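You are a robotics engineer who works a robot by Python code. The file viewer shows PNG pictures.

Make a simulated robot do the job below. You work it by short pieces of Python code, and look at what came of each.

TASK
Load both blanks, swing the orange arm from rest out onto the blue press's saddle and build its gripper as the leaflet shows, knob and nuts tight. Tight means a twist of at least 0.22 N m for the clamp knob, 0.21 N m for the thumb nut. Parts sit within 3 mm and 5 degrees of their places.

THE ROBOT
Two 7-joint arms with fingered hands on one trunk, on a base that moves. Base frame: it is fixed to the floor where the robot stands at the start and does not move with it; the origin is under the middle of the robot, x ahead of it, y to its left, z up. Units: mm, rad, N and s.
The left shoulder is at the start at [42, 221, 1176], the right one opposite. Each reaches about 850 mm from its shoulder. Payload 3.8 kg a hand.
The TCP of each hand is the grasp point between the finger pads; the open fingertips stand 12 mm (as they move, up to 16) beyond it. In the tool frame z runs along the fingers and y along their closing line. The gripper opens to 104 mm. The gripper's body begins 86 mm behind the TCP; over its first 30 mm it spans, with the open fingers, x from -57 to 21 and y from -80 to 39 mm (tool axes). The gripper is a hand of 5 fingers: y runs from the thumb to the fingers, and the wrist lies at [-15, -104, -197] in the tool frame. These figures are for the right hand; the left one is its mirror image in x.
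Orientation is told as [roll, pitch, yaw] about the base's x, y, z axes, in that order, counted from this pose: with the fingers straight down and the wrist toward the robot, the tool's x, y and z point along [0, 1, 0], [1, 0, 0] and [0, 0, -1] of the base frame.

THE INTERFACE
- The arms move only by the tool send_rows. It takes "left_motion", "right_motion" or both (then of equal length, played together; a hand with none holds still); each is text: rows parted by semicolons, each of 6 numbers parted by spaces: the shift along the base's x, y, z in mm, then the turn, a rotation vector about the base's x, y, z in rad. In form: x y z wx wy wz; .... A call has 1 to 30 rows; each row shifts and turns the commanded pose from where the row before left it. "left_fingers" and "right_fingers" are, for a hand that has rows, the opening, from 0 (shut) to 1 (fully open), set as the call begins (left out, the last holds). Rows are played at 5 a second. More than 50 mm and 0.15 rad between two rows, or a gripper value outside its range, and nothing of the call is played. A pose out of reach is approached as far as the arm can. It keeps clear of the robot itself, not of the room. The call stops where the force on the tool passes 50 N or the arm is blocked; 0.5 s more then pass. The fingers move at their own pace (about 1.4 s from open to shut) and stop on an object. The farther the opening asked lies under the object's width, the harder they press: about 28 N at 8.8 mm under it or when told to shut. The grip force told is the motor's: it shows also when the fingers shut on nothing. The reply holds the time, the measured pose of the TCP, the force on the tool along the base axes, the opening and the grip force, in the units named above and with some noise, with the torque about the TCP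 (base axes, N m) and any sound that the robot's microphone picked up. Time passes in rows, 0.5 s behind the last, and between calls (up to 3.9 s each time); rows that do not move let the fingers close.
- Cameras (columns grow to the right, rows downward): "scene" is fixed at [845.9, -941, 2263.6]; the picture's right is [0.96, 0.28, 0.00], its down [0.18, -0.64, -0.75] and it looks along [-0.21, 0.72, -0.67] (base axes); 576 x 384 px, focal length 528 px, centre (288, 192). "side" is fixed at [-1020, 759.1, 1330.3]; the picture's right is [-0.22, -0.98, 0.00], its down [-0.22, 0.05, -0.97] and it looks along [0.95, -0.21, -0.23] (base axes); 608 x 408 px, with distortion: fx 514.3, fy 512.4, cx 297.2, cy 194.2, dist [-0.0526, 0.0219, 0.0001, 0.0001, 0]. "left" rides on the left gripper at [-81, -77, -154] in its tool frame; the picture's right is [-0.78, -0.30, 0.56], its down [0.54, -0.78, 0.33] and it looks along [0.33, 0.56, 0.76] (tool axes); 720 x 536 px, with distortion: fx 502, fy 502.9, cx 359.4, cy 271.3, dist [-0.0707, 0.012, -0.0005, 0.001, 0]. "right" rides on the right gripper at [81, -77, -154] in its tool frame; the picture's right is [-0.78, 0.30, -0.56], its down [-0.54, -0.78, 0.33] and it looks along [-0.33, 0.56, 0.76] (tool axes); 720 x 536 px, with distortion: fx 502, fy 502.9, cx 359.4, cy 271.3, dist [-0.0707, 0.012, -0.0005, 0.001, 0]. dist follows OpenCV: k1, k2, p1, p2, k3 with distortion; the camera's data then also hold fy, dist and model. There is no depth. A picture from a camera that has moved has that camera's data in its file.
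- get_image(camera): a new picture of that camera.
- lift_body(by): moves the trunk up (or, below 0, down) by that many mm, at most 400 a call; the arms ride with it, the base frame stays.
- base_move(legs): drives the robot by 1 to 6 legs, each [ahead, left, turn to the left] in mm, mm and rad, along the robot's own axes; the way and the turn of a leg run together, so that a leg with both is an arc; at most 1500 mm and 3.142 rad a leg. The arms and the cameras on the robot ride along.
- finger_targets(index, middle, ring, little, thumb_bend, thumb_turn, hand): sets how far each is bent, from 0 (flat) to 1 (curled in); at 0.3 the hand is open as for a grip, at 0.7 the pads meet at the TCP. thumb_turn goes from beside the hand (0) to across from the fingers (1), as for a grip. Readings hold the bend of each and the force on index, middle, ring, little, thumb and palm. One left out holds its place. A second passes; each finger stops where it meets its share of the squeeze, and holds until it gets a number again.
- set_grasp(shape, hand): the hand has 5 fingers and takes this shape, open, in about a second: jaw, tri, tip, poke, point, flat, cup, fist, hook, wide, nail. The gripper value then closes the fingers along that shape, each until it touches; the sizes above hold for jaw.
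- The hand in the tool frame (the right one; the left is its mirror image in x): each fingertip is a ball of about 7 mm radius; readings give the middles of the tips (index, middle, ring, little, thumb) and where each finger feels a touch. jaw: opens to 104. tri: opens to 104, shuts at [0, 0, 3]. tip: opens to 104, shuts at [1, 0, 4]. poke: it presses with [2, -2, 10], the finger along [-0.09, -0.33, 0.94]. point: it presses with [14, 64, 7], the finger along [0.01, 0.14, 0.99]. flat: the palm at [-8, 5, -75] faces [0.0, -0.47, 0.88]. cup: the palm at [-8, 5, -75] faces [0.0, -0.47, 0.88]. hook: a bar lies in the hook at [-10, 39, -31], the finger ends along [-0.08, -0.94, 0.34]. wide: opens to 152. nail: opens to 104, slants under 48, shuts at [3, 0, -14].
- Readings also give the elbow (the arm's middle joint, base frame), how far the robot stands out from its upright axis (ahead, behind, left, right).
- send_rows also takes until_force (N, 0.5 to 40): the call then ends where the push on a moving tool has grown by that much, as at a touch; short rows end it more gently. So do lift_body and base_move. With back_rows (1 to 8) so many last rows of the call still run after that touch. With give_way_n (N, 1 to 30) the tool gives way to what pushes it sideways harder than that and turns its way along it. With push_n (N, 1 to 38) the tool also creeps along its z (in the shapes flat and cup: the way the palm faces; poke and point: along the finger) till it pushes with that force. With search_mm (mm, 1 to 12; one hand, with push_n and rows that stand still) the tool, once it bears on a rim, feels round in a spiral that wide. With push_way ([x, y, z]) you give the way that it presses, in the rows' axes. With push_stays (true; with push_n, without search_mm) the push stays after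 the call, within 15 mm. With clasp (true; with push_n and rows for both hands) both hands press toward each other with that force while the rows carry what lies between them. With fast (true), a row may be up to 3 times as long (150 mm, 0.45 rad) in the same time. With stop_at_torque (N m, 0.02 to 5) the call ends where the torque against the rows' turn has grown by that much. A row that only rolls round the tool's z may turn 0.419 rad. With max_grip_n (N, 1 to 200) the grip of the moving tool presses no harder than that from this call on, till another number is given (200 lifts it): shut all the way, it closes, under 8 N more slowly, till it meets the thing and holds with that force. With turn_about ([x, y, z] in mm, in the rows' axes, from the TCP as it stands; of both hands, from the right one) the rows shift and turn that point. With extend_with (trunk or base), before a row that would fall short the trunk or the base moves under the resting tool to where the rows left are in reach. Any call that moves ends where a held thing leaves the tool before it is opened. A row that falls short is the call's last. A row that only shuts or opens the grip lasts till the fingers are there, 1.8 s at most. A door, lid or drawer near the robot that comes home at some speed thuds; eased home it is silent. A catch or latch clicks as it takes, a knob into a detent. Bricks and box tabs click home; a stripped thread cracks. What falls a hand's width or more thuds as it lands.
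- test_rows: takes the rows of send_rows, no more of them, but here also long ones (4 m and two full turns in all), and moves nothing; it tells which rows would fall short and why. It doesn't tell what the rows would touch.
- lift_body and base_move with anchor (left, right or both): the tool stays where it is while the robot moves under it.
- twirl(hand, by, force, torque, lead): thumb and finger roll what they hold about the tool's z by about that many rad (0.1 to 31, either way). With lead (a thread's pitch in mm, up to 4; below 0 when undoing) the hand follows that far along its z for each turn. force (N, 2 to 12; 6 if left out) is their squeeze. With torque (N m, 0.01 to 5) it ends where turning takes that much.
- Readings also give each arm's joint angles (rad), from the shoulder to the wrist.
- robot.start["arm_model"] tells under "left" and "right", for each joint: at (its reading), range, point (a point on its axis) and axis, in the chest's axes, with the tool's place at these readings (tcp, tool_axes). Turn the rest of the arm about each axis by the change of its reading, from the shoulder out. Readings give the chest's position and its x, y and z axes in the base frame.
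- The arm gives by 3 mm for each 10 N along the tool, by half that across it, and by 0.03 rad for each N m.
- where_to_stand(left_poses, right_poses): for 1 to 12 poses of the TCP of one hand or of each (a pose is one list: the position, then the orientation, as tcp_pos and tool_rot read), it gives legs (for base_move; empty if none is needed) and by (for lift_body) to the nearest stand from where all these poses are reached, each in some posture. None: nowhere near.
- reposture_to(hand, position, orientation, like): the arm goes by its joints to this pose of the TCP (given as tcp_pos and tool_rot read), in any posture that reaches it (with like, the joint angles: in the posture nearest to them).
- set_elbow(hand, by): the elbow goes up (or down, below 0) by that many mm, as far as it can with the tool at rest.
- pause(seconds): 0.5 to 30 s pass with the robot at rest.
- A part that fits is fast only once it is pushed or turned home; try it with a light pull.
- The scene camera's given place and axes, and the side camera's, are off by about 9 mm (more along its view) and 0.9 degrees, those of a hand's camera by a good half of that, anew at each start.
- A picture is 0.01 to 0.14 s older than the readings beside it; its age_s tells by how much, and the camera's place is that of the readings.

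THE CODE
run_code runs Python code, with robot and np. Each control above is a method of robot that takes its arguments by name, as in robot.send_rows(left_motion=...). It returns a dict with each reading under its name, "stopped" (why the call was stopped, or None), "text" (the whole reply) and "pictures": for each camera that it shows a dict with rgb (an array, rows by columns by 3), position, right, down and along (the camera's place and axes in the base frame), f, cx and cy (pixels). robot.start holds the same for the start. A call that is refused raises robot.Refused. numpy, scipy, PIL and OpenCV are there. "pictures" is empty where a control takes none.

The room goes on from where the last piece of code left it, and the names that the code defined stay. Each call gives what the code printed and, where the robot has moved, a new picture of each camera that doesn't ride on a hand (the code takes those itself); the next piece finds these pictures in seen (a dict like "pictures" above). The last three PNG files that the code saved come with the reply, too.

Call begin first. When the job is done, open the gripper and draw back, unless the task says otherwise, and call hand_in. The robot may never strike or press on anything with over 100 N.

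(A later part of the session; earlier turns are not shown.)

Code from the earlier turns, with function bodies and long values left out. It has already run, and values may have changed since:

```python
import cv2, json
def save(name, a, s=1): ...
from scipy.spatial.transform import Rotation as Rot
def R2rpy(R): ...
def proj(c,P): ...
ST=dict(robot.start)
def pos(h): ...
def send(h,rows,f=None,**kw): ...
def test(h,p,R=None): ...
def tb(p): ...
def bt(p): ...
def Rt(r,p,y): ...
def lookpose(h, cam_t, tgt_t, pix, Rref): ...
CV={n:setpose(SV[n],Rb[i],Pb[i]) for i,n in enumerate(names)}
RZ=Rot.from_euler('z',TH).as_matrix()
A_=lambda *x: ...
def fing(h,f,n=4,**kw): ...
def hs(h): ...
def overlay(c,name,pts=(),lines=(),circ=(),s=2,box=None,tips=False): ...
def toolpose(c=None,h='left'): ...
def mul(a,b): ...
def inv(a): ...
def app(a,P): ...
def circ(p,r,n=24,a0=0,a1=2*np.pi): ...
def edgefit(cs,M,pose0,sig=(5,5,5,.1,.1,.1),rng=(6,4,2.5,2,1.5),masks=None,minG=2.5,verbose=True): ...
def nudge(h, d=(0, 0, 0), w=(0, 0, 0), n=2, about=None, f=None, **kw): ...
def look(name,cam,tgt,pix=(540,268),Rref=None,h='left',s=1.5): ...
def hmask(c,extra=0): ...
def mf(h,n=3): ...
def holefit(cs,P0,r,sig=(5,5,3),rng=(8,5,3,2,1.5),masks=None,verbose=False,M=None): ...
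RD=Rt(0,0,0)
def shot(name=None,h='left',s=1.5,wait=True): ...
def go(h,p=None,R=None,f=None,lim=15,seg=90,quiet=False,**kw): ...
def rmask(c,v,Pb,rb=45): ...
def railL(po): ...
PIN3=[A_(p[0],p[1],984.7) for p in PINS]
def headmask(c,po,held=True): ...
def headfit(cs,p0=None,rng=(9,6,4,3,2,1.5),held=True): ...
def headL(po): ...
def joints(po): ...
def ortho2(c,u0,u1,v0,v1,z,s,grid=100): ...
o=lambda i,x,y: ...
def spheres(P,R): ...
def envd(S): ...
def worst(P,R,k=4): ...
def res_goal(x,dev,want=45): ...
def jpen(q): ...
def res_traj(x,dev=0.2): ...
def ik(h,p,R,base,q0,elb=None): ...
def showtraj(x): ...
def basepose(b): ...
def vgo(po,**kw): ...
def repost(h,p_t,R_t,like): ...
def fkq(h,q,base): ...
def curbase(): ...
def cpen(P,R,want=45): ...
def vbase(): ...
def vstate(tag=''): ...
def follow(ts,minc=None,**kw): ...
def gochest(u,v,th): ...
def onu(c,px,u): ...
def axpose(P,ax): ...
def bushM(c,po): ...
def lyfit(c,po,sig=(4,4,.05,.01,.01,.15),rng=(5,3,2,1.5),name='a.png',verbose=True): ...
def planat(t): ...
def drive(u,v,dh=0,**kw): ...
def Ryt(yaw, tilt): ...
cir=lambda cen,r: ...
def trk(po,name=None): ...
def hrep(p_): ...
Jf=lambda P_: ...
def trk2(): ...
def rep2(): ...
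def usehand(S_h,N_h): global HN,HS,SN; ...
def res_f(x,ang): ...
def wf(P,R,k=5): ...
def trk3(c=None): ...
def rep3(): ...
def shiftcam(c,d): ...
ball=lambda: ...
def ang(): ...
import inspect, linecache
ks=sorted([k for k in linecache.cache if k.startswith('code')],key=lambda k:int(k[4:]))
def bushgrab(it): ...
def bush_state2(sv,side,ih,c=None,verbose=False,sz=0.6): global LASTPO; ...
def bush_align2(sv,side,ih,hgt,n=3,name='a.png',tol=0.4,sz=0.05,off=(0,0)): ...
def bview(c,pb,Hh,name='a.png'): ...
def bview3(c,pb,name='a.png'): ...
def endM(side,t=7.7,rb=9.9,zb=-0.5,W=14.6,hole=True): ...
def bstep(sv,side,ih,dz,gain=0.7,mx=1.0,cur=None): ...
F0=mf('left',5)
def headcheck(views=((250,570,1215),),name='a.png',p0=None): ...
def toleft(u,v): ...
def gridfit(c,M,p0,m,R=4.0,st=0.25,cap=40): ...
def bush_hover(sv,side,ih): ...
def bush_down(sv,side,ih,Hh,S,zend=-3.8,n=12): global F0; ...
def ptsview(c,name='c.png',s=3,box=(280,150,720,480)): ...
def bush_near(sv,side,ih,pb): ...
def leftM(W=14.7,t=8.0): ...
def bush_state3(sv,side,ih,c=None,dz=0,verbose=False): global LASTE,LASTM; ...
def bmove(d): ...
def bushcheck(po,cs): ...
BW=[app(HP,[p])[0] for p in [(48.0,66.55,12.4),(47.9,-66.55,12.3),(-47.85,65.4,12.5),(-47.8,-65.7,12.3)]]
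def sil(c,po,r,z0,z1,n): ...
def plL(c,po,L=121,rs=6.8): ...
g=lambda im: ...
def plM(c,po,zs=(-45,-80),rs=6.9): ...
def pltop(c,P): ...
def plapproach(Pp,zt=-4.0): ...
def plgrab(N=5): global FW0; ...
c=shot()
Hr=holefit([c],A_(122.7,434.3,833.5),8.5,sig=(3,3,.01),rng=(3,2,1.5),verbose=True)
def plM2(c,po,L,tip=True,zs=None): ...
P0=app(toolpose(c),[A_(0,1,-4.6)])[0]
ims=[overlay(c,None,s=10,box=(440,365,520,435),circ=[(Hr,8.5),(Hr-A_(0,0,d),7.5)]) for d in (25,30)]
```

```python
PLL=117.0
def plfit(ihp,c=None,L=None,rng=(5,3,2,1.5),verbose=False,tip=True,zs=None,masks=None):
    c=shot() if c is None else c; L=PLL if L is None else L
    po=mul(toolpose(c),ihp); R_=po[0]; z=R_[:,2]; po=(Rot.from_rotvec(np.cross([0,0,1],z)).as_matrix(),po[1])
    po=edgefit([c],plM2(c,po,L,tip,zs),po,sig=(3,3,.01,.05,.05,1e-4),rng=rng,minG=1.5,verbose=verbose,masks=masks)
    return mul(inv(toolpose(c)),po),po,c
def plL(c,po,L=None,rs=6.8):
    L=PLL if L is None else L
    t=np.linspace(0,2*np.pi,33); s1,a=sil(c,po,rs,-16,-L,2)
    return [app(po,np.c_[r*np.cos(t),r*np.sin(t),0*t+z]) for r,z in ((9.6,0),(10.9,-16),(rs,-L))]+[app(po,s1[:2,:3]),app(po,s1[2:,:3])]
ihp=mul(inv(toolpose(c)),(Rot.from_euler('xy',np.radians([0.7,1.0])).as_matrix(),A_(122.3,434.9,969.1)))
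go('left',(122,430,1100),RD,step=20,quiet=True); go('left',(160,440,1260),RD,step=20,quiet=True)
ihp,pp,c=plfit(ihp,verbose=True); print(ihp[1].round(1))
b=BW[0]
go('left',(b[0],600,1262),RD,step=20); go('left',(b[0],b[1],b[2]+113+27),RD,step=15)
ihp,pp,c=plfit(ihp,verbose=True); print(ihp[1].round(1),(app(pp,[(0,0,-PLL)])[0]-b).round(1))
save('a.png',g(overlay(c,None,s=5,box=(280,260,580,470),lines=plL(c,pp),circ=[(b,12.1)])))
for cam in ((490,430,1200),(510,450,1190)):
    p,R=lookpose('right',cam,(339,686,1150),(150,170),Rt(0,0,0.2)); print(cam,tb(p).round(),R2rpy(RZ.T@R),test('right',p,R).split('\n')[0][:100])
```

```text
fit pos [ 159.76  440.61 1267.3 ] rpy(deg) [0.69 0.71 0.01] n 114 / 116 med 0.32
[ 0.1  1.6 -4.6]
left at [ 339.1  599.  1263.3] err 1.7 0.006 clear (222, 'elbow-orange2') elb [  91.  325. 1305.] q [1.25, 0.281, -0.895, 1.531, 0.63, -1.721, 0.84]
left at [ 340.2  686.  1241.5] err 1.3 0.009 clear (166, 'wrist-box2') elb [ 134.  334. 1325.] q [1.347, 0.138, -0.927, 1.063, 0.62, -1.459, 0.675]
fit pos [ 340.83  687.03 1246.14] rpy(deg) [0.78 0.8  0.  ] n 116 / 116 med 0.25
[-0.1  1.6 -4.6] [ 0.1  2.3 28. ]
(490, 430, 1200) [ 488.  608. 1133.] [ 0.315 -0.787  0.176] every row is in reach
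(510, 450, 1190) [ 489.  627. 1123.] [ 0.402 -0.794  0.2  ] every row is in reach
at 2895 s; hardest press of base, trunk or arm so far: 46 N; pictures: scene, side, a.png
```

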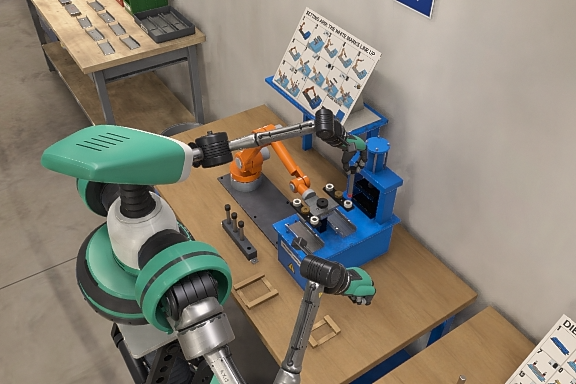

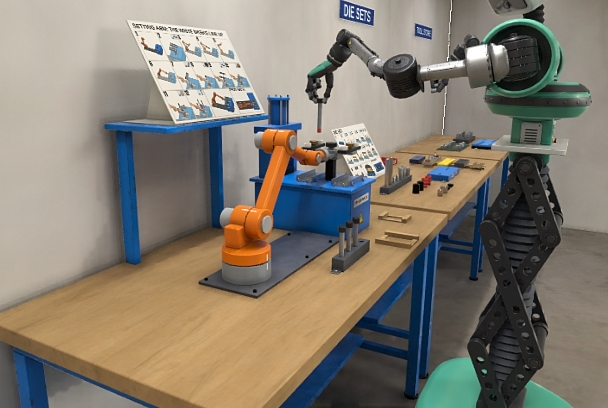

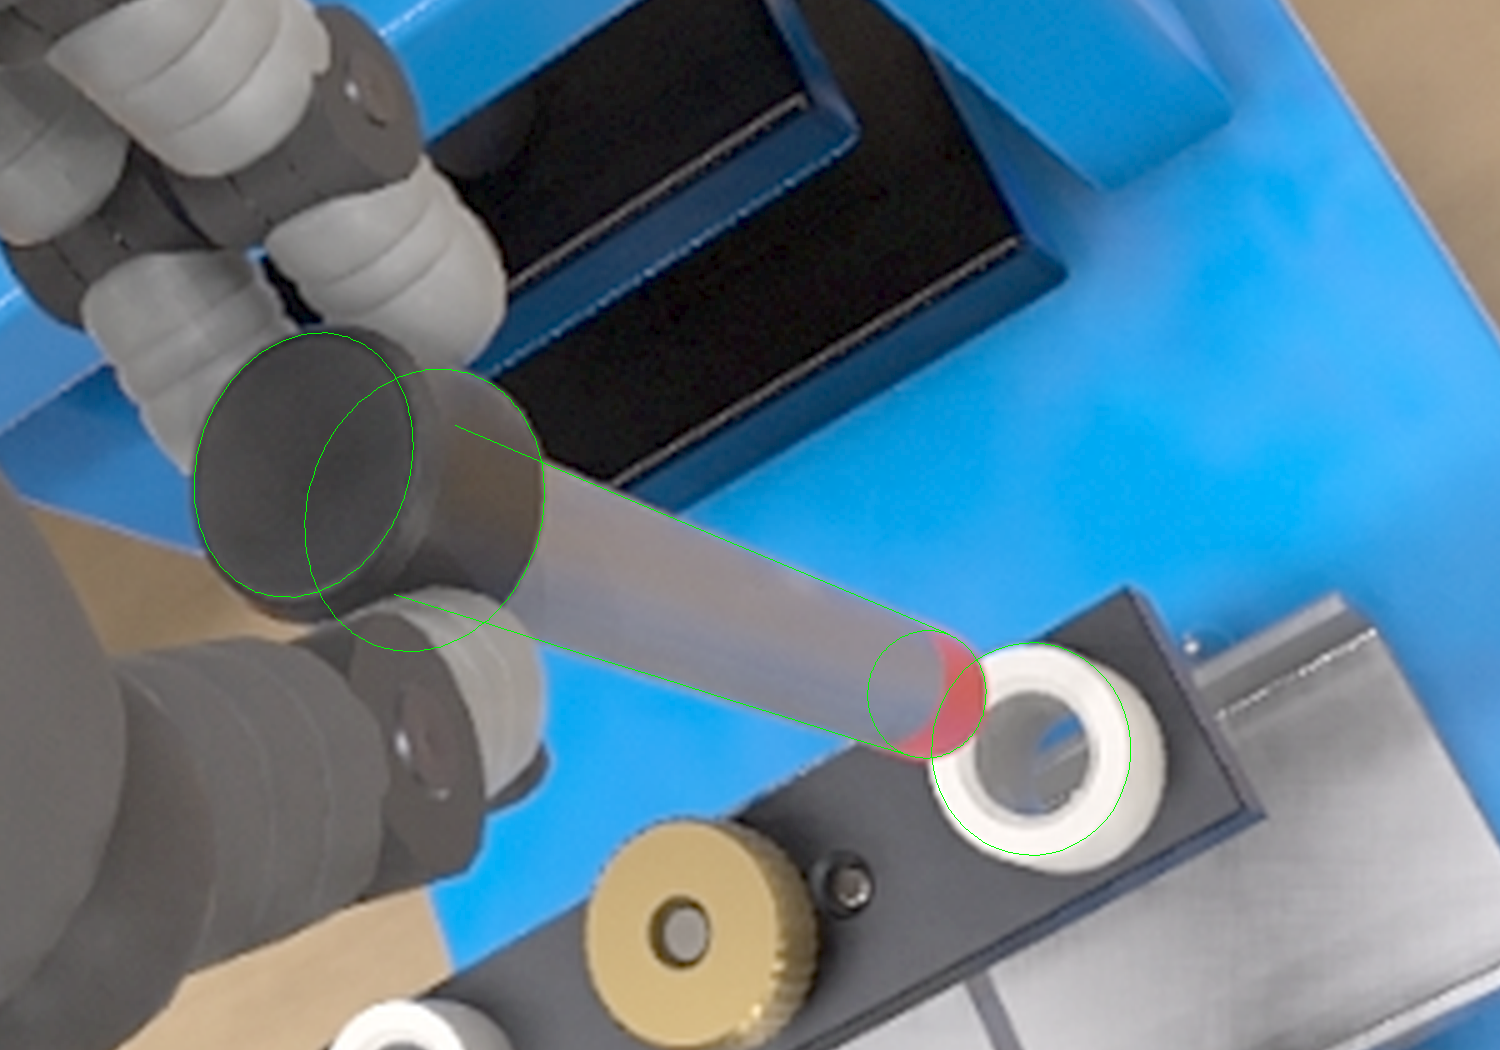

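```python
p,R=lookpose('right',(510,450,1190),(339,686,1150),(150,170),Rt(0,0,0.2))
go('right',(600,520,1200),R,step=25,quiet=True); go('right',tb(p),R,step=20); hs('right'); hs('left')
cR=shot(None,'right'); ihp,pp,c=plfit(ihp,verbose=True)
a1=overlay(cR,None,s=4,box=(20,0,300,330),lines=plL(cR,pp),circ=[(b_,12.1) for b_ in BW],pts=PIN3); a0=overlay(cR,None,s=4,box=(20,0,300,330)); save('a.png',np.hstack([a0,a1]))
```

```text
right at [ 488.4  627.  1124.1] err 0.7 0.006 clear (220, 'wrist-box0') elb [ 660.  133. 1104.] q [0.199, 0.25, -0.129, 1.71, 1.044, -0.517, -0.447]
right p [ 488.4  627.  1124.1] F [0.7 0.2 0.3] M [-0.02 -0.03 -0.02] w 0.0 g 0.1 ff [0.0, 0.0, 0.0, 0.0, 0.0, 0.1] stop None
left p [ 340.6  685.8 1241.3] F [ 0.6  0.2 -1.4] M [-0.02  0.02  0.02] w 14.3 g 5.1 ff [2.7, 2.0, 0.0, 0.1, 4.6, 0.0] stop None
fit pos [ 340.42  687.24 1246.25] rpy(deg) [0.48 0.58 0.  ] n 115 / 116 med 0.27
at 2903 s; hardest press of base, trunk or arm so far: 46 N; pictures: scene, side
```

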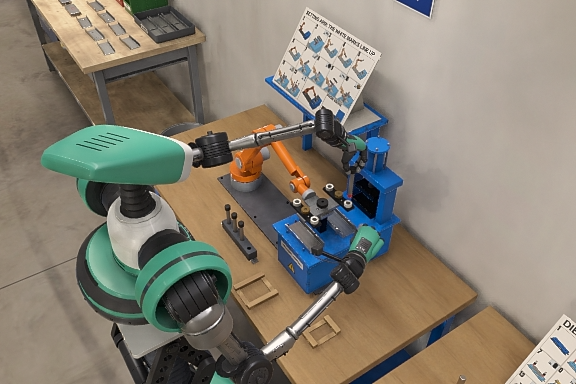

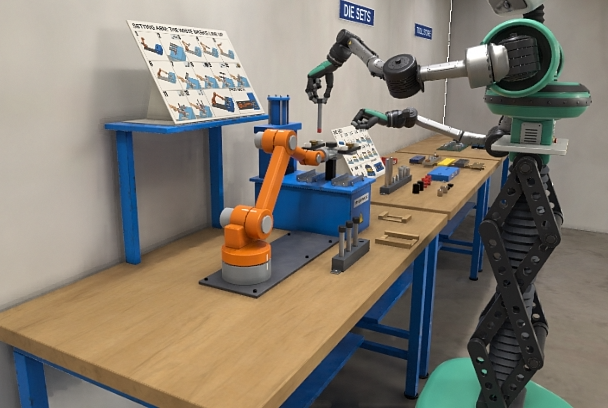

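```python
a1=overlay(cR,None,s=2.5,box=(0,0,300,330),lines=plL(cR,pp),circ=[(b_,12.1) for b_ in BW],pts=PIN3); a0=overlay(cR,None,s=2.5,box=(0,0,300,330)); save('a.png',np.hstack([a0,a1])); print(a0.shape)
```

```text
(825, 750, 3)
at 2903 s; hardest press of base, trunk or arm so far: 46 N; pictures: a.png
```

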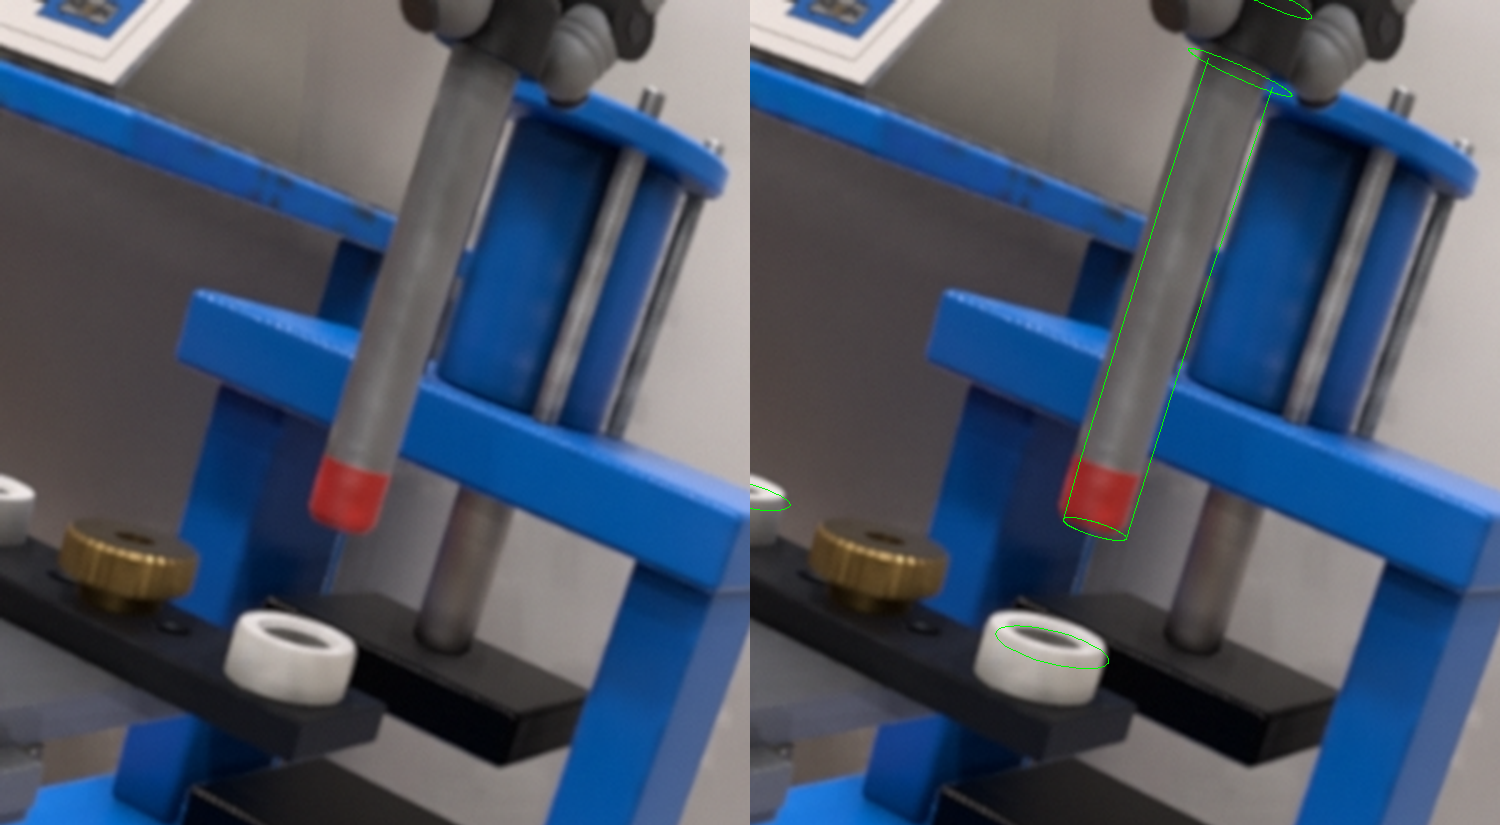

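```python
PLL=118.0
def plstate(k,ihp,c=None,pr=True):
    c=shot() if c is None else c
    po0=mul(toolpose(c),ihp); depth=BW[k][2]-(po0[1][2]-PLL)   # how far the tip edge is below the bush top
    if depth<-1: ihp,pp,c=plfit(ihp,c,rng=(4,3,2,1.5))
    else: pp=po0
    m=hmask(c,2); t=np.linspace(0,2*np.pi,33); zl=-PLL+max(depth,0)
    hull=np.vstack([proj(c,bt(app(pp,np.c_[r*np.cos(t),r*np.sin(t),0*t+z]))) for r,z in ((7.8,-16),(7.6,zl))]); cv2.fillConvexPoly(m,cv2.convexHull(hull.astype(np.int32)),0)
    hull=np.vstack([proj(c,bt(app(pp,np.c_[r*np.cos(t),r*np.sin(t),0*t+z]))) for r,z in ((11.8,0),(11.8,-16))]); cv2.fillConvexPoly(m,cv2.convexHull(hull.astype(np.int32)),0)
    a=sil(c,(np.eye(3),BW[k]),7,0,-1,2)[1]
    M=np.vstack([circ((0,0,-0.2),12.3,36,a+1.4,a+2*np.pi-1.4),circ((0,0,-1.5),7.2,20),circ((0,0,-12),12.4,24,a-1.3,a+1.3)]) if depth<-6 else np.vstack([circ((0,0,-0.2),12.3,36,a+1.4,a+2*np.pi-1.4),circ((0,0,-12),12.4,24,a-1.3,a+1.3)])
    p0=gridfit(c,M,(np.eye(3),BW[k]),m,R=3.5); Bc=edgefit([c],M,p0,sig=(1,1,.01,1e-4,1e-4,1e-4),rng=(1.5,1.5),masks=[m],minG=1.5,verbose=False)[1]
    if depth>=-1:
        Lv=PLL-depth-3
        if Lv>50: ihp,pp,c=plfit(ihp,c,rng=(3,2,1.5),tip=False,zs=(-42,-Lv))
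        else: pp=(pp[0],pltop2(c,pp[1])); ihp=mul(inv(toolpose(c)),pp)
    Tp=app(pp,[(0,0,-PLL)])[0]
    if pr: print('bush',Bc.round(1),'tip-bush',(Tp-Bc).round(1),'top-bush',(pp[1]-Bc).round(1),'tilt',np.degrees(Rot.from_matrix(pp[0]).as_rotvec()[:2]).round(1),'ih',ihp[1].round(1),'w',ST['left_width'],'ff',[ST['left_finger forces'][i] for i in (0,1,4)])
    return ihp,pp,Bc,Tp,c
def pltop2(c,P):
    po=(np.eye(3),np.array(P,float)); a=sil(c,po,7,0,-1,2)[1]
    M=np.vstack([circ((0,0,0),9.6,28),circ((0,0,-1.3),10.9,16,a+np.pi-1.3,a+np.pi+1.3),circ((0,0,-16),10.9,12,a-0.3,a+1.2)])
    return edgefit([c],M,po,sig=(1,1,.01,1e-4,1e-4,1e-4),rng=(3,2,1.5),minG=1.5,verbose=False)[1]
def plview(c,pp,Bc,name='a.png',right=True):
    a=g(overlay(c,None,s=4,box=(300,290,560,470),lines=plL(c,pp),circ=[(Bc,12.3),(Bc-A_(0,0,12),12.4)]))
    if right:
        cR=shot(None,'right',wait=False); x,y=proj(cR,bt(Bc+A_(0,0,15)))[0]; x=int(np.clip(x,60,660)); y=int(np.clip(y,90,446))
        a=np.hstack([a,overlay(cR,None,s=4,box=(x-60,y-90,x+60,y+90))])
    save(name,a)
def plalign(k,ihp,right=True):
    ihp,pp,Bc,Tp,c=plstate(k,ihp)
    w=-Rot.from_matrix(pp[0]).as_rotvec()*A_(1,1,0); nudge('left',(0,0,0),w,n=2)
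    for hgt in (12,6,5):
        ihp,pp,Bc,Tp,c=plstate(k,ihp); e=Bc+A_(0,0,hgt)-Tp
        if hgt<7: e[:2]*=0.75
        if hgt==5 and np.linalg.norm(e[:2])<0.5: break
        r=nudge('left',e,n=max(2,int(np.linalg.norm(e)/4))); assert not r['stopped']
    ihp,pp,Bc,Tp,c=plstate(k,ihp); plview(c,pp,Bc,right=right); return ihp,pp,Bc,Tp
ihp,pp,Bc,Tp=plalign(0,ihp)
```

```text
bush [ 338.4  686.4 1101.2] tip-bush [ 0.5  2.1 27.1] top-bush [  2.1   0.8 145.1] tilt [0.6 0.8] ih [ 0.3  1.8 -4.6] w 14.3 ff [2.7, 1.9, 4.5]
bush [ 338.2  685.5 1101.2] tip-bush [ 3.4  3.1 27.1] top-bush [  0.9   1.4 145.1] tilt [ 0.8 -1.2] ih [ 0.6  1.8 -4.6] w 14.9 ff [3.4, 2.5, 4.9]
bush [ 338.5  686.7 1101.2] tip-bush [-2.5 -1.6 11.5] top-bush [ -2.4  -2.4 129.5] tilt [0.4 0.1] ih [ 0.1  1.7 -4.6] w 14.0 ff [3.5, 2.3, 4.6]
bush [ 339.2  686.3 1101.2] tip-bush [-0.8  0.1  6.3] top-bush [ -0.7  -0.9 124.3] tilt [0.5 0. ] ih [ 0.1  1.7 -4.6] w 14.0 ff [3.5, 2.2, 4.6]
bush [ 338.7  686.  1101.2] tip-bush [ 0.  -0.2  5.8] top-bush [  0.1  -1.1 123.8] tilt [0.5 0. ] ih [ 0.   1.7 -4.6] w 14.0 ff [3.5, 2.2, 4.6]
at 2909 s; hardest press of base, trunk or arm so far: 46 N; pictures: scene, side, a.png
```

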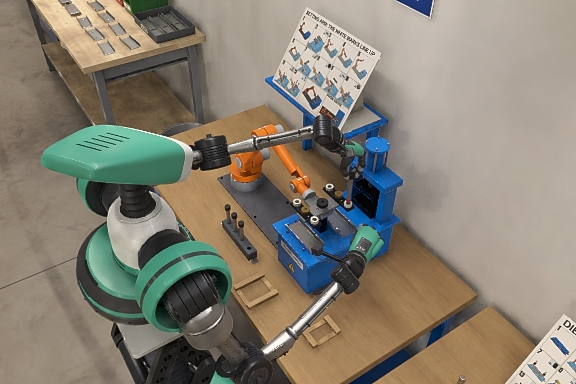

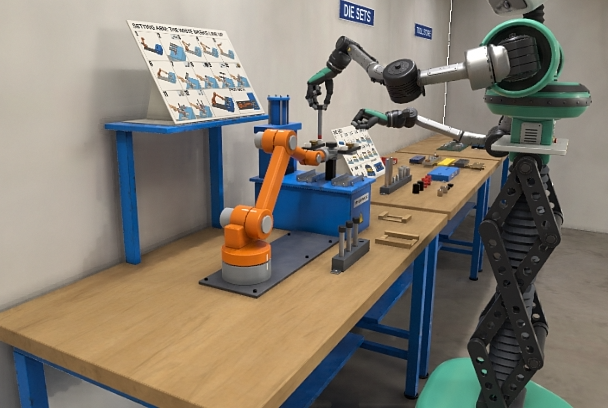

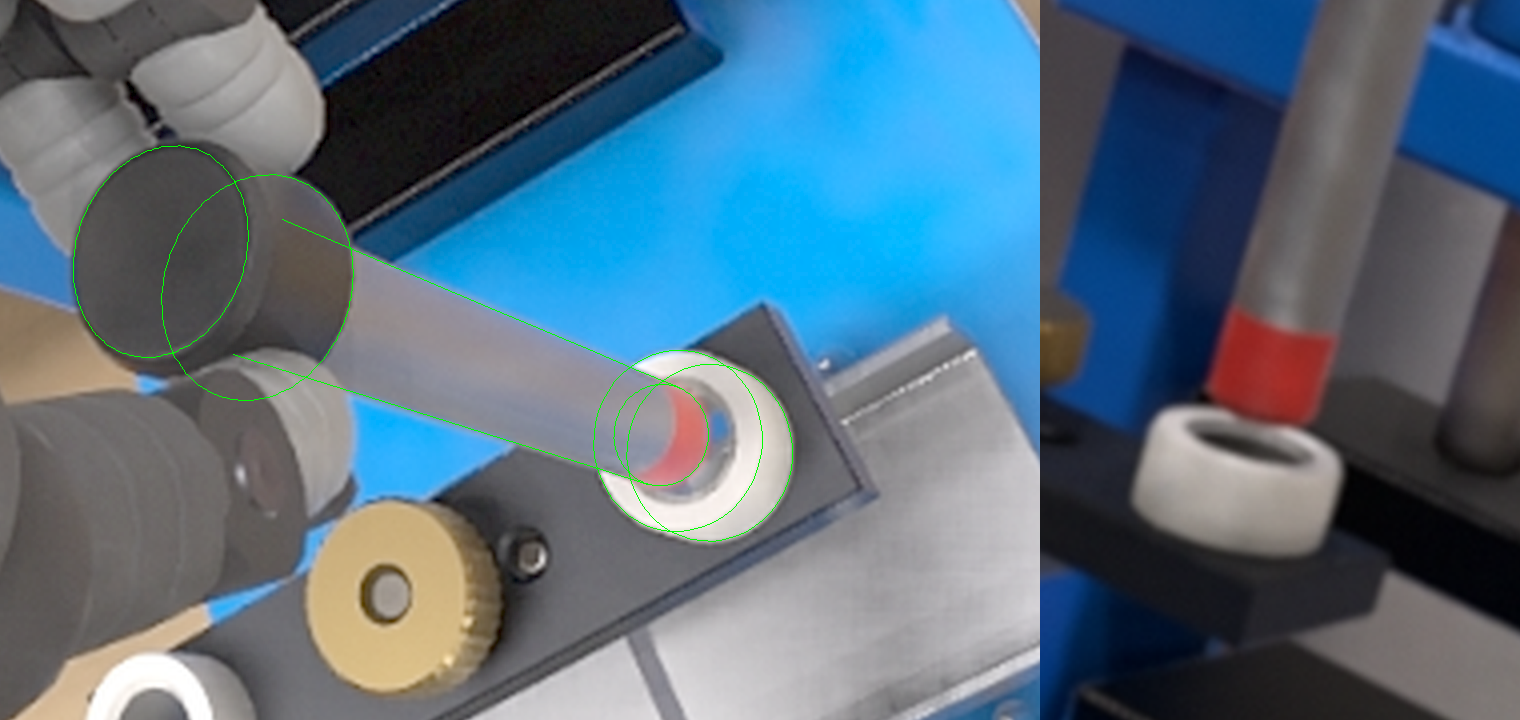

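```python
def pstep(k,ihp,d,n=1):
    r=send('left',[np.r_[bt(A_(*d))/n,0,0,0]]*n+[np.zeros(6)]*3); F_=tb(ST['left_mean force'])-F0
    out=plstate(k,ihp); print('   d',np.round(d,1),'F',F_.round(1),r['stopped']); return (*out,F_)
F0=mf('left',8); print(F0)
for i in range(14):
    ihp,pp,Bc,Tp,c,F_=pstep(0,ihp,(0,0,-1.5 if i<8 else -2.5),2)
    if np.linalg.norm(F_)>1.0: break
plview(c,pp,Bc)
```

```text
[ 0.121  0.013 -0.7  ]
bush [ 339.3  686.  1101.2] tip-bush [-0.2  0.6  3.1] top-bush [ -0.2  -0.2 121.1] tilt [ 0.4 -0. ] ih [ 0.   1.7 -4.6] w 14.0 ff [3.5, 2.3, 4.6]
   d [ 0.   0.  -1.5] F [-0.2 -0.1 -0.1] None
bush [ 338.6  685.7 1101.2] tip-bush [-0.6  0.3  2. ] top-bush [ -0.6  -0.5 120. ] tilt [0.4 0. ] ih [ 0.1  1.7 -4.6] w 14.0 ff [3.4, 2.2, 4.6]
   d [ 0.   0.  -1.5] F [-0.2 -0.2  0.1] None
bush [ 338.4  685.6 1101.2] tip-bush [ 0.2  0.  -0.5] top-bush [ -0.2  -0.1 117.5] tilt [ 0.1 -0.2] ih [ 0.1  1.8 -4.6] w 14.0 ff [3.5, 2.2, 4.6]
   d [ 0.   0.  -1.5] F [ 0.  -0.1  0.4] None
bush [ 338.3  685.7 1101.2] tip-bush [ 1.4 -1.8 -1.2] top-bush [ -0.2  -1.1 116.8] tilt [-0.3 -0.7] ih [ 0.3  1.8 -4.6] w 14.0 ff [3.4, 2.2, 4.6]
   d [ 0.   0.  -1.5] F [-0.1 -0.1  0.4] None
bush [ 338.   685.6 1101.2] tip-bush [ 0.8 -1.1 -2.9] top-bush [  0.   -0.8 115.1] tilt [-0.1 -0.4] ih [ 0.1  1.8 -4.6] w 14.0 ff [3.5, 2.2, 4.7]
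   d [ 0.   0.  -1.5] F [ 0.1 -0.3  0.4] None
bush [ 338.5  686.2 1101.2] tip-bush [ 0.9 -0.8 -4.7] top-bush [ -0.1  -0.6 113.2] tilt [-0.1 -0.5] ih [ 0.2  1.8 -4.6] w 14.0 ff [3.5, 2.2, 4.6]
   d [ 0.   0.  -1.5] F [-0.2 -0.2  0.1] None
bush [ 338.6  685.9 1101.2] tip-bush [-0.5  0.8 -7. ] top-bush [ -0.1  -0.2 111. ] tilt [0.5 0.2] ih [ 0.1  1.6 -4.6] w 14.0 ff [3.5, 2.3, 4.6]
   d [ 0.   0.  -1.5] F [0.2 0.2 0.3] None
bush [ 338.3  686.5 1101.2] tip-bush [-0.6  0.9 -7.4] top-bush [ -0.3  -0.4 110.6] tilt [0.7 0.1] ih [ 0.   1.6 -4.6] w 14.0 ff [3.6, 2.2, 4.6]
   d [ 0.   0.  -1.5] F [-0.1 -0.2  0.4] None
bush [ 338.6  686.4 1101.2] tip-bush [  0.4  -0.2 -10.3] top-bush [  0.3  -0.9 107.7] tilt [ 0.3 -0. ] ih [ 0.1  1.7 -4.6] w 14.0 ff [3.4, 2.2, 4.7]
   d [ 0.   0.  -2.5] F [-0.2 -0.1  0.4] None
bush [ 339.3  686.  1101.2] tip-bush [ -0.5   0.2 -13.6] top-bush [ -0.7  -0.5 104.3] tilt [ 0.4 -0.1] ih [ 0.1  1.6 -4.6] w 14.0 ff [3.5, 2.2, 4.6]
   d [ 0.   0.  -2.5] F [-0.4 -0.1  0. ] None
bush [ 338.3  686.2 1101.2] tip-bush [ -0.3   0.6 -15.7] top-bush [ -0.3  -0.5 102.3] tilt [0.5 0. ] ih [ 0.2  1.6 -4.6] w 14.0 ff [3.6, 2.2, 4.5]
   d [ 0.   0.  -2.5] F [-0.2  0.2 -0.1] None
bush [ 338.1  686.4 1101.2] tip-bush [ -0.2   0.8 -17.7] top-bush [  0.3  -0.2 100.3] tilt [0.4 0.2] ih [ 0.1  1.6 -4.6] w 14.0 ff [3.5, 2.1, 4.6]
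   d [ 0.   0.  -2.5] F [ 0.  -0.1  0.2] None
bush [ 338.3  686.3 1101.2] tip-bush [  0.    0.2 -19.9] top-bush [ 0.2 -0.7 98.1] tilt [0.5 0.1] ih [ 0.1  1.6 -4.6] w 14.0 ff [3.5, 2.2, 4.6]
   d [ 0.   0.  -2.5] F [-0.5  0.   0.1] None
bush [ 338.3  686.1 1101.2] tip-bush [  0.2   0.2 -22.3] top-bush [ 0.5 -0.7 95.7] tilt [0.4 0.1] ih [ 0.1  1.6 -4.6] w 14.0 ff [3.5, 2.2, 4.5]
   d [ 0.   0.  -2.5] F [0.1 0.  0.1] None
at 2934 s; hardest press of base, trunk or arm so far: 46 N; pictures: scene, side, a.png
```

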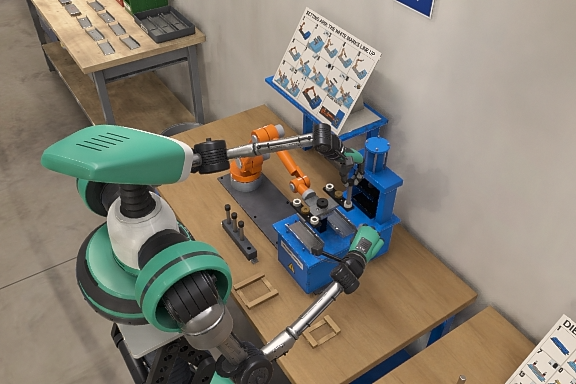

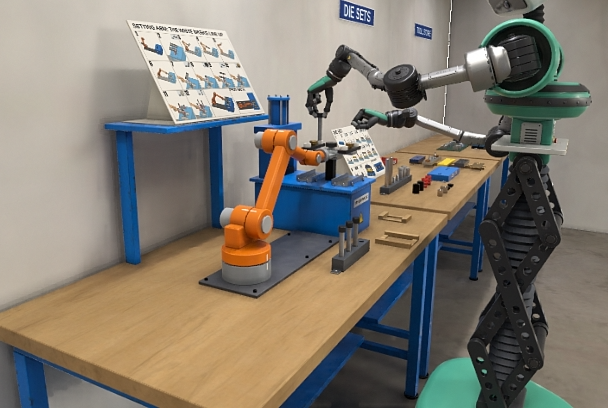

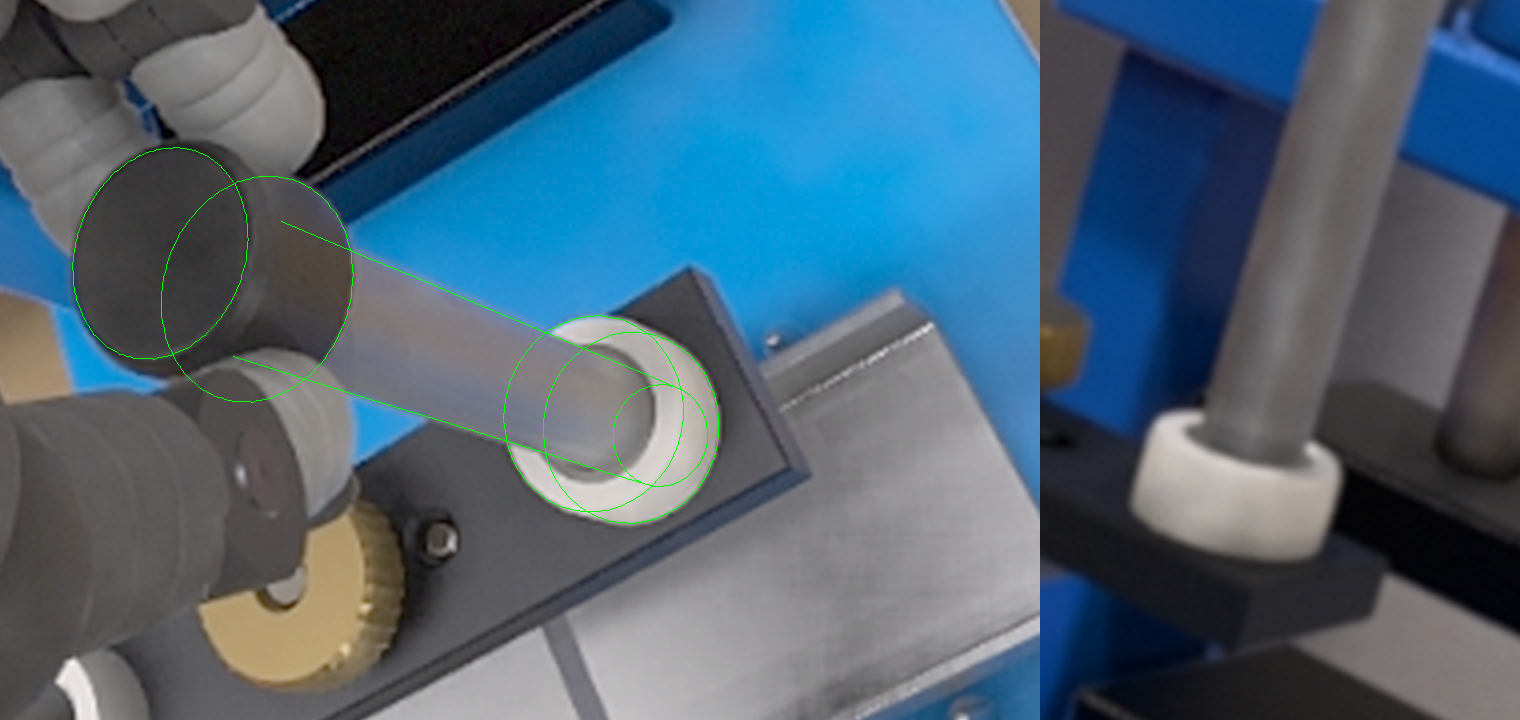

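```python
def plslide(k,ihp,pp,Bc,hend=21.5,off=(0,0)):
    for i in range(40):
        e=Bc+A_(off[0],off[1],0)-pp[1]; h_=-e[2]
        if h_<hend+0.7: break
        d=np.clip(e*0.35,-0.4,0.4); d[2]=-min(3.5 if h_>45 else 2.5,h_-hend)
        ihp,pp,Bc,Tp,c,F_=pstep(k,ihp,d,2)
        if np.linalg.norm(F_)>1.2: print('force'); break
    return ihp,pp,Bc,c
ihp,pp,Bc,c=plslide(0,ihp,pp,Bc,off=(0,-0.3)); plview(c,pp,Bc)
```

```text
bush [ 338.4  685.6 1101.2] tip-bush [ -0.3   0.1 -25.3] top-bush [-0.  -0.9 92.7] tilt [0.5 0.1] ih [ 0.1  1.6 -4.6] w 14.0 ff [3.4, 2.1, 4.6]
   d [-0.2  0.1 -3.5] F [0.1 0.2 0.2] None
bush [ 338.5  686.1 1101.2] tip-bush [  0.6  -0.  -28.8] top-bush [-0.2 -0.3 89.2] tilt [ 0.1 -0.4] ih [ 0.3  1.6 -4.6] w 14.0 ff [3.4, 2.2, 4.6]
   d [ 0.   0.2 -3.5] F [-0.1  0.2  0. ] None
bush [ 338.3  686.5 1101.2] tip-bush [  1.4  -0.8 -32. ] top-bush [-0.3 -0.4 86. ] tilt [-0.2 -0.8] ih [ 0.4  1.7 -4.6] w 14.0 ff [3.4, 2.2, 4.6]
   d [ 0.1  0.  -3.5] F [-0.4  0.2 -0.1] None
bush [ 338.6  686.3 1101.2] tip-bush [  1.4  -0.7 -36.4] top-bush [-0.1 -0.3 81.6] tilt [-0.2 -0.7] ih [ 0.4  1.7 -4.6] w 14.0 ff [3.5, 2.2, 4.7]
   d [ 0.1  0.  -3.5] F [-0.3  0.   0.4] None
bush [ 338.6  686.3 1101.2] tip-bush [  1.7  -1.3 -39.6] top-bush [-0.4 -0.4 78.3] tilt [-0.4 -1. ] ih [ 0.4  1.7 -4.6] w 14.0 ff [3.5, 2.3, 4.7]
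   d [ 0.  -0.  -3.5] F [-0.1 -0.1  0.2] None
bush [ 338.6  685.9 1101.2] tip-bush [  2.   -1.1 -43.4] top-bush [ 0.1 -0.2 74.6] tilt [-0.4 -0.9] ih [ 0.4  1.7 -4.6] w 14.0 ff [3.5, 2.2, 4.6]
   d [ 0.2  0.  -3.5] F [-0.2 -0.1  0.1] None
bush [ 338.6  685.5 1101.2] tip-bush [  1.7  -0.9 -46.8] top-bush [-0.  -0.4 71.2] tilt [-0.2 -0.8] ih [ 0.4  1.7 -4.6] w 14.0 ff [3.5, 2.1, 4.6]
   d [-0.  -0.  -3.5] F [-0.2  0.1  0.1] None
bush [ 337.5  685.6 1101.2] tip-bush [  2.5  -2.  -51.4] top-bush [-0.4  0.5 66.6] tilt [-1.2 -1.4] ih [ 0.2  2.  -4.6] w 13.9 ff [2.1, 1.4, 3.5]
   d [ 0.   0.  -3.5] F [-0.4  0.2  0.1] None
bush [ 337.6  685.1 1101.2] tip-bush [  2.4  -2.2 -55. ] top-bush [-0.7  0.  63. ] tilt [-1.1 -1.5] ih [ 0.2  2.  -4.6] w 13.9 ff [2.1, 1.5, 3.5]
   d [ 0.1 -0.3 -3.5] F [ 0.2 -0.2  0.3] None
bush [ 337.6  685.6 1101.2] tip-bush [  1.   -0.7 -58.4] top-bush [-0.2 -0.8 59.5] tilt [ 0.1 -0.6] ih [ 0.   1.7 -4.6] w 13.5 ff [2.6, 2.2, 3.7]
   d [ 0.3 -0.1 -3.5] F [0.1 0.5 0.3] None
bush [ 337.8  685.9 1101.2] tip-bush [  2.2  -2.2 -62.7] top-bush [ 0.  -0.1 55.2] tilt [-1. -1.] ih [ 0.4  1.8 -4.6] w 13.5 ff [2.2, 2.0, 3.6]
   d [ 0.1  0.2 -3.5] F [-0.3  0.1  0.2] None
bush [ 337.1  685.7 1101.2] tip-bush [  2.7  -2.3 -64.7] top-bush [ 0.3  0.  53.2] tilt [-1.1 -1.2] ih [ 0.4  1.7 -4.6] w 13.4 ff [2.4, 3.2, 3.5]
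   d [-0.  -0.1 -3.5] F [-0.1 -0.  -0.1] None
bush [ 336.8  686.1 1101.2] tip-bush [  2.6  -2.5 -70.3] top-bush [ 0.1 -0.1 47.7] tilt [-1.1 -1.2] ih [ 0.4  2.  -4.6] w 13.7 ff [1.9, 2.0, 3.5]
   d [-0.1 -0.1 -3.5] F [ 0.1 -0.1  0. ] None
bush [ 336.9  685.7 1101.2] tip-bush [  3.2  -2.5 -73.7] top-bush [ 0.7 -0.1 44.2] tilt [-1.2 -1.2] ih [ 0.5  2.  -4.6] w 13.7 ff [2.0, 2.0, 3.6]
   d [-0.1 -0.1 -3.5] F [-0.   0.   0.5] None
bush [ 336.9  686.5 1101.2] tip-bush [  2.4  -2.6 -75.7] top-bush [ 0.2 -0.  42.2] tilt [-1.2 -1.1] ih [ 0.5  2.1 -4.6] w 13.7 ff [2.0, 2.2, 3.4]
   d [-0.3 -0.1 -2.5] F [ 0.1  0.  -0.1] None
bush [ 337.5  686.2 1101.2] tip-bush [  2.2  -2.3 -78.3] top-bush [-0.2 -0.1 39.6] tilt [-1.1 -1.2] ih [ 0.7  1.8 -4.6] w 13.7 ff [2.2, 2.3, 3.0]
   d [-0.1 -0.1 -2.5] F [ 0.1 -0.   0.4] None
bush [ 336.9  687.1 1101.2] tip-bush [  3.1  -3.2 -79.7] top-bush [ 0.7 -0.9 38.3] tilt [-1.1 -1.2] ih [ 0.8  1.7 -4.6] w 13.7 ff [2.2, 2.1, 3.2]
   d [ 0.1 -0.1 -2.5] F [-0.1 -0.1 -0.1] None
bush [ 336.6  686.3 1101.2] tip-bush [  1.9  -2.8 -83.5] top-bush [-0.3 -0.3 34.5] tilt [-1.2 -1.1] ih [ 0.8  1.7 -4.6] w 13.7 ff [2.1, 2.3, 3.1]
   d [-0.2  0.2 -2.5] F [ 0.3 -0.   0.1] None
bush [ 336.8  686.6 1101.2] tip-bush [  2.   -2.9 -86. ] top-bush [-0.2 -0.7 32. ] tilt [-1.  -1.1] ih [ 0.8  1.8 -4.6] w 13.7 ff [2.1, 2.2, 3.1]
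   d [ 0.1  0.  -2.5] F [-0.   0.2  0.2] None
bush [ 337.   686.  1101.2] tip-bush [  2.1  -2.9 -86.7] top-bush [-0.2 -0.5 31.2] tilt [-1.2 -1.1] ih [ 0.8  1.7 -4.6] w 13.8 ff [1.9, 2.0, 3.1]
   d [ 0.1  0.1 -2.5] F [ 0.2 -0.4  0.1] None
bush [ 336.4  685.7 1101.2] tip-bush [  1.7  -3.2 -89.8] top-bush [-0.5 -0.8 28.1] tilt [-1.2 -1.1] ih [ 1.1  1.6 -4.6] w 13.6 ff [1.5, 2.1, 3.3]
   d [ 0.1  0.1 -2.5] F [-0.  -0.2  0.2] None
bush [ 336.8  686.3 1101.2] tip-bush [  1.8  -2.8 -92.3] top-bush [-0.6 -0.5 25.7] tilt [-1.1 -1.1] ih [ 1.3  1.5 -4.6] w 13.8 ff [1.6, 2.2, 3.3]
   d [ 0.2  0.2 -2.5] F [-0.1 -0.2 -0.4] None
bush [ 336.9  686.7 1101.2] tip-bush [  2.1  -2.5 -95.5] top-bush [-0.1 -0.2 22.4] tilt [-1.1 -1.1] ih [ 1.3  1.6 -4.6] w 13.8 ff [1.5, 2.1, 3.2]
   d [ 0.2  0.1 -2.5] F [ 0.1 -0.1 -0.2] None
bush [ 336.8  686.7 1101.2] tip-bush [  2.4  -2.1 -95.5] top-bush [ 0.2  0.2 22.4] tilt [-1.1 -1.1] ih [ 1.   2.1 -4.6] w 13.1 ff [1.5, 1.7, 2.6]
   d [ 0.  -0.  -0.9] F [-0.1  0.2  0.2] None
bush [ 337.   686.4 1101.2] tip-bush [  2.4  -3.1 -96.9] top-bush [ 0.2 -0.6 21.1] tilt [-1.2 -1.1] ih [ 1.2  1.5 -4.6] w 13.0 ff [1.4, 1.8, 2.5]
   d [-0.1 -0.2 -0.9] F [-0.1 -0.3 -0.1] None
at 2975 s; hardest press of base, trunk or arm so far: 46 N; pictures: scene, side, a.png
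```

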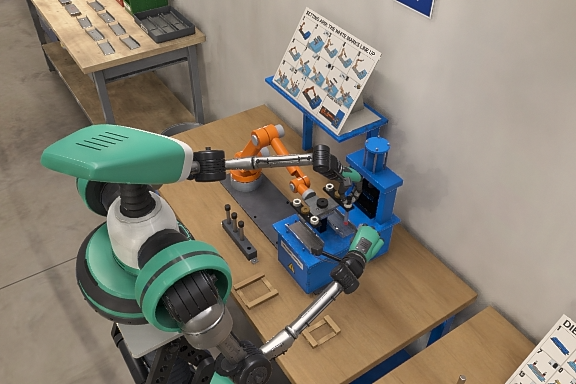

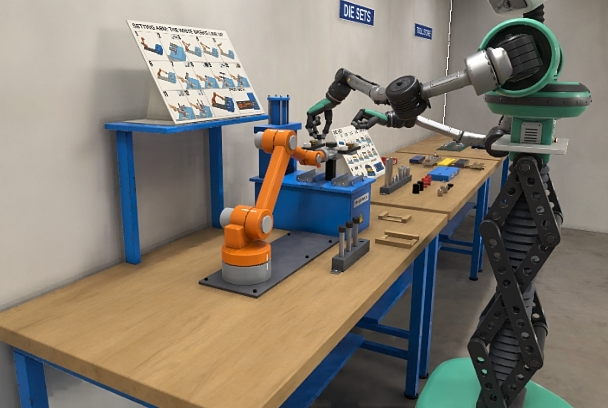

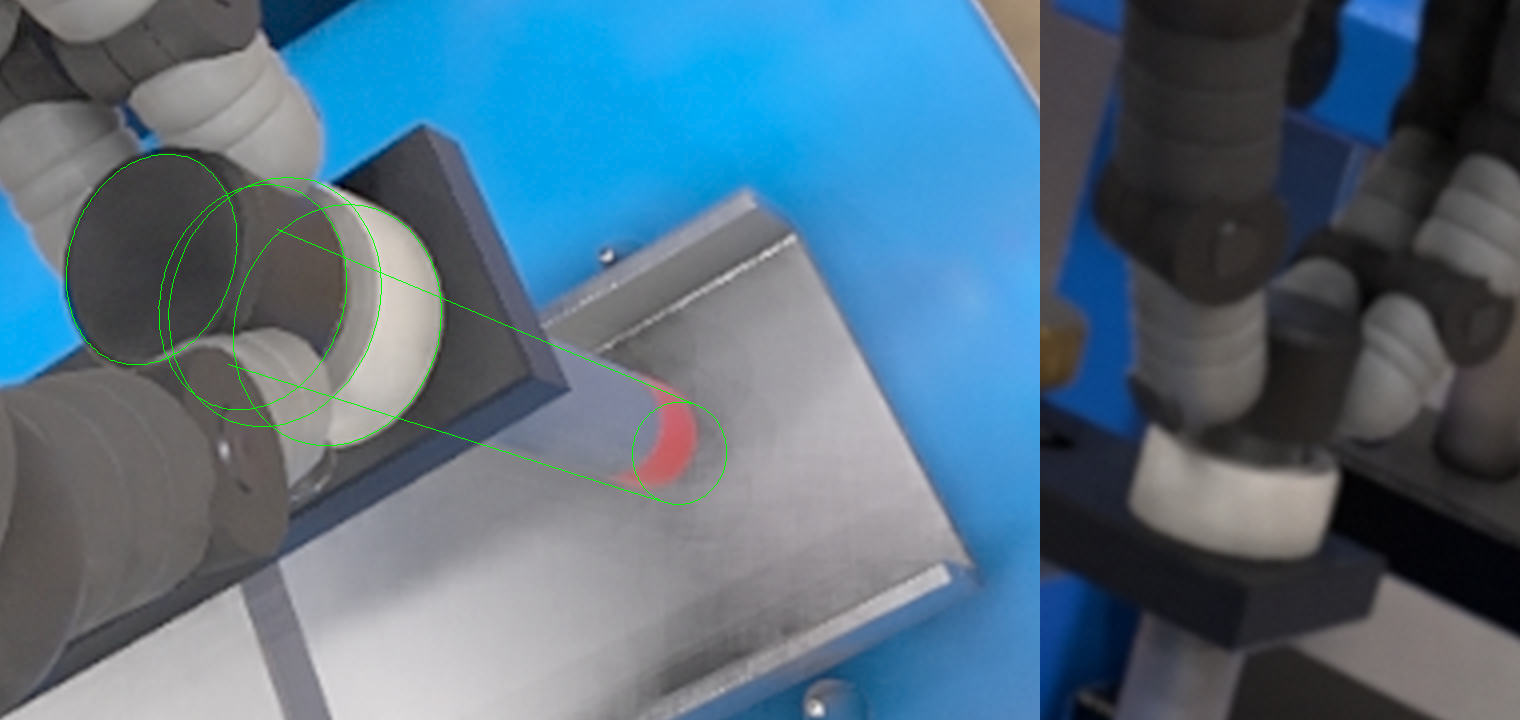

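```python
def plseat(k,ihp,pp,Bc,n=10):
    for i in range(n):
        ihp,pp,Bc,Tp,c,F_=pstep(k,ihp,(0,0,-0.7))
        if F_[2]>0.8 or np.linalg.norm(F_)>1.3 or (pp[1]-Bc)[2]<15.3: break
    plview(c,pp,Bc); return ihp,pp,Bc,F_
ihp,pp,Bc,F_=plseat(0,ihp,pp,Bc)
```

```text
bush [ 337.1  686.4 1101.2] tip-bush [  2.3  -3.  -96.9] top-bush [ 0.1 -0.5 21.1] tilt [-1.2 -1.1] ih [ 1.2  1.6 -4.6] w 13.0 ff [1.3, 1.8, 2.6]
   d [ 0.   0.  -0.7] F [-0.3 -0.4 -0.2] None
bush [ 337.1  685.7 1101.2] tip-bush [  2.2  -2.5 -98.2] top-bush [-0.  -0.  19.8] tilt [-1.2 -1.1] ih [ 1.2  1.6 -4.6] w 13.0 ff [1.4, 1.9, 2.8]
   d [ 0.   0.  -0.7] F [-0.2 -0.6 -0.4] None
bush [ 337.   686.2 1101.2] tip-bush [  2.3  -2.9 -98.5] top-bush [-0.1 -0.6 19.5] tilt [-1.1 -1.1] ih [ 1.3  1.9 -4.6] w 10.7 ff [1.1, 2.5, 3.1]
   d [ 0.   0.  -0.7] F [ 0.2 -0.1  0.1] None
bush [ 337.2  686.2 1101.2] tip-bush [   2.4   -2.7 -100. ] top-bush [ 0.3 -0.5 17.9] tilt [-1.1 -1. ] ih [ 0.9  1.7 -4.6] w 10.0 ff [2.0, 2.3, 3.7]
   d [ 0.   0.  -0.7] F [-0.   0.2  0. ] None
bush [ 337.4  685.5 1101.2] tip-bush [   2.4   -2.8 -100.4] top-bush [ 0.1 -0.4 17.5] tilt [-1.2 -1.1] ih [ 0.8  1.5 -4.6] w 9.3 ff [4.3, 3.4, 4.1]
   d [ 0.   0.  -0.7] F [ 0.2 -0.3  1.1] None
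at 2982 s; hardest press of base, trunk or arm so far: 46 N; pictures: scene, side, a.png
```

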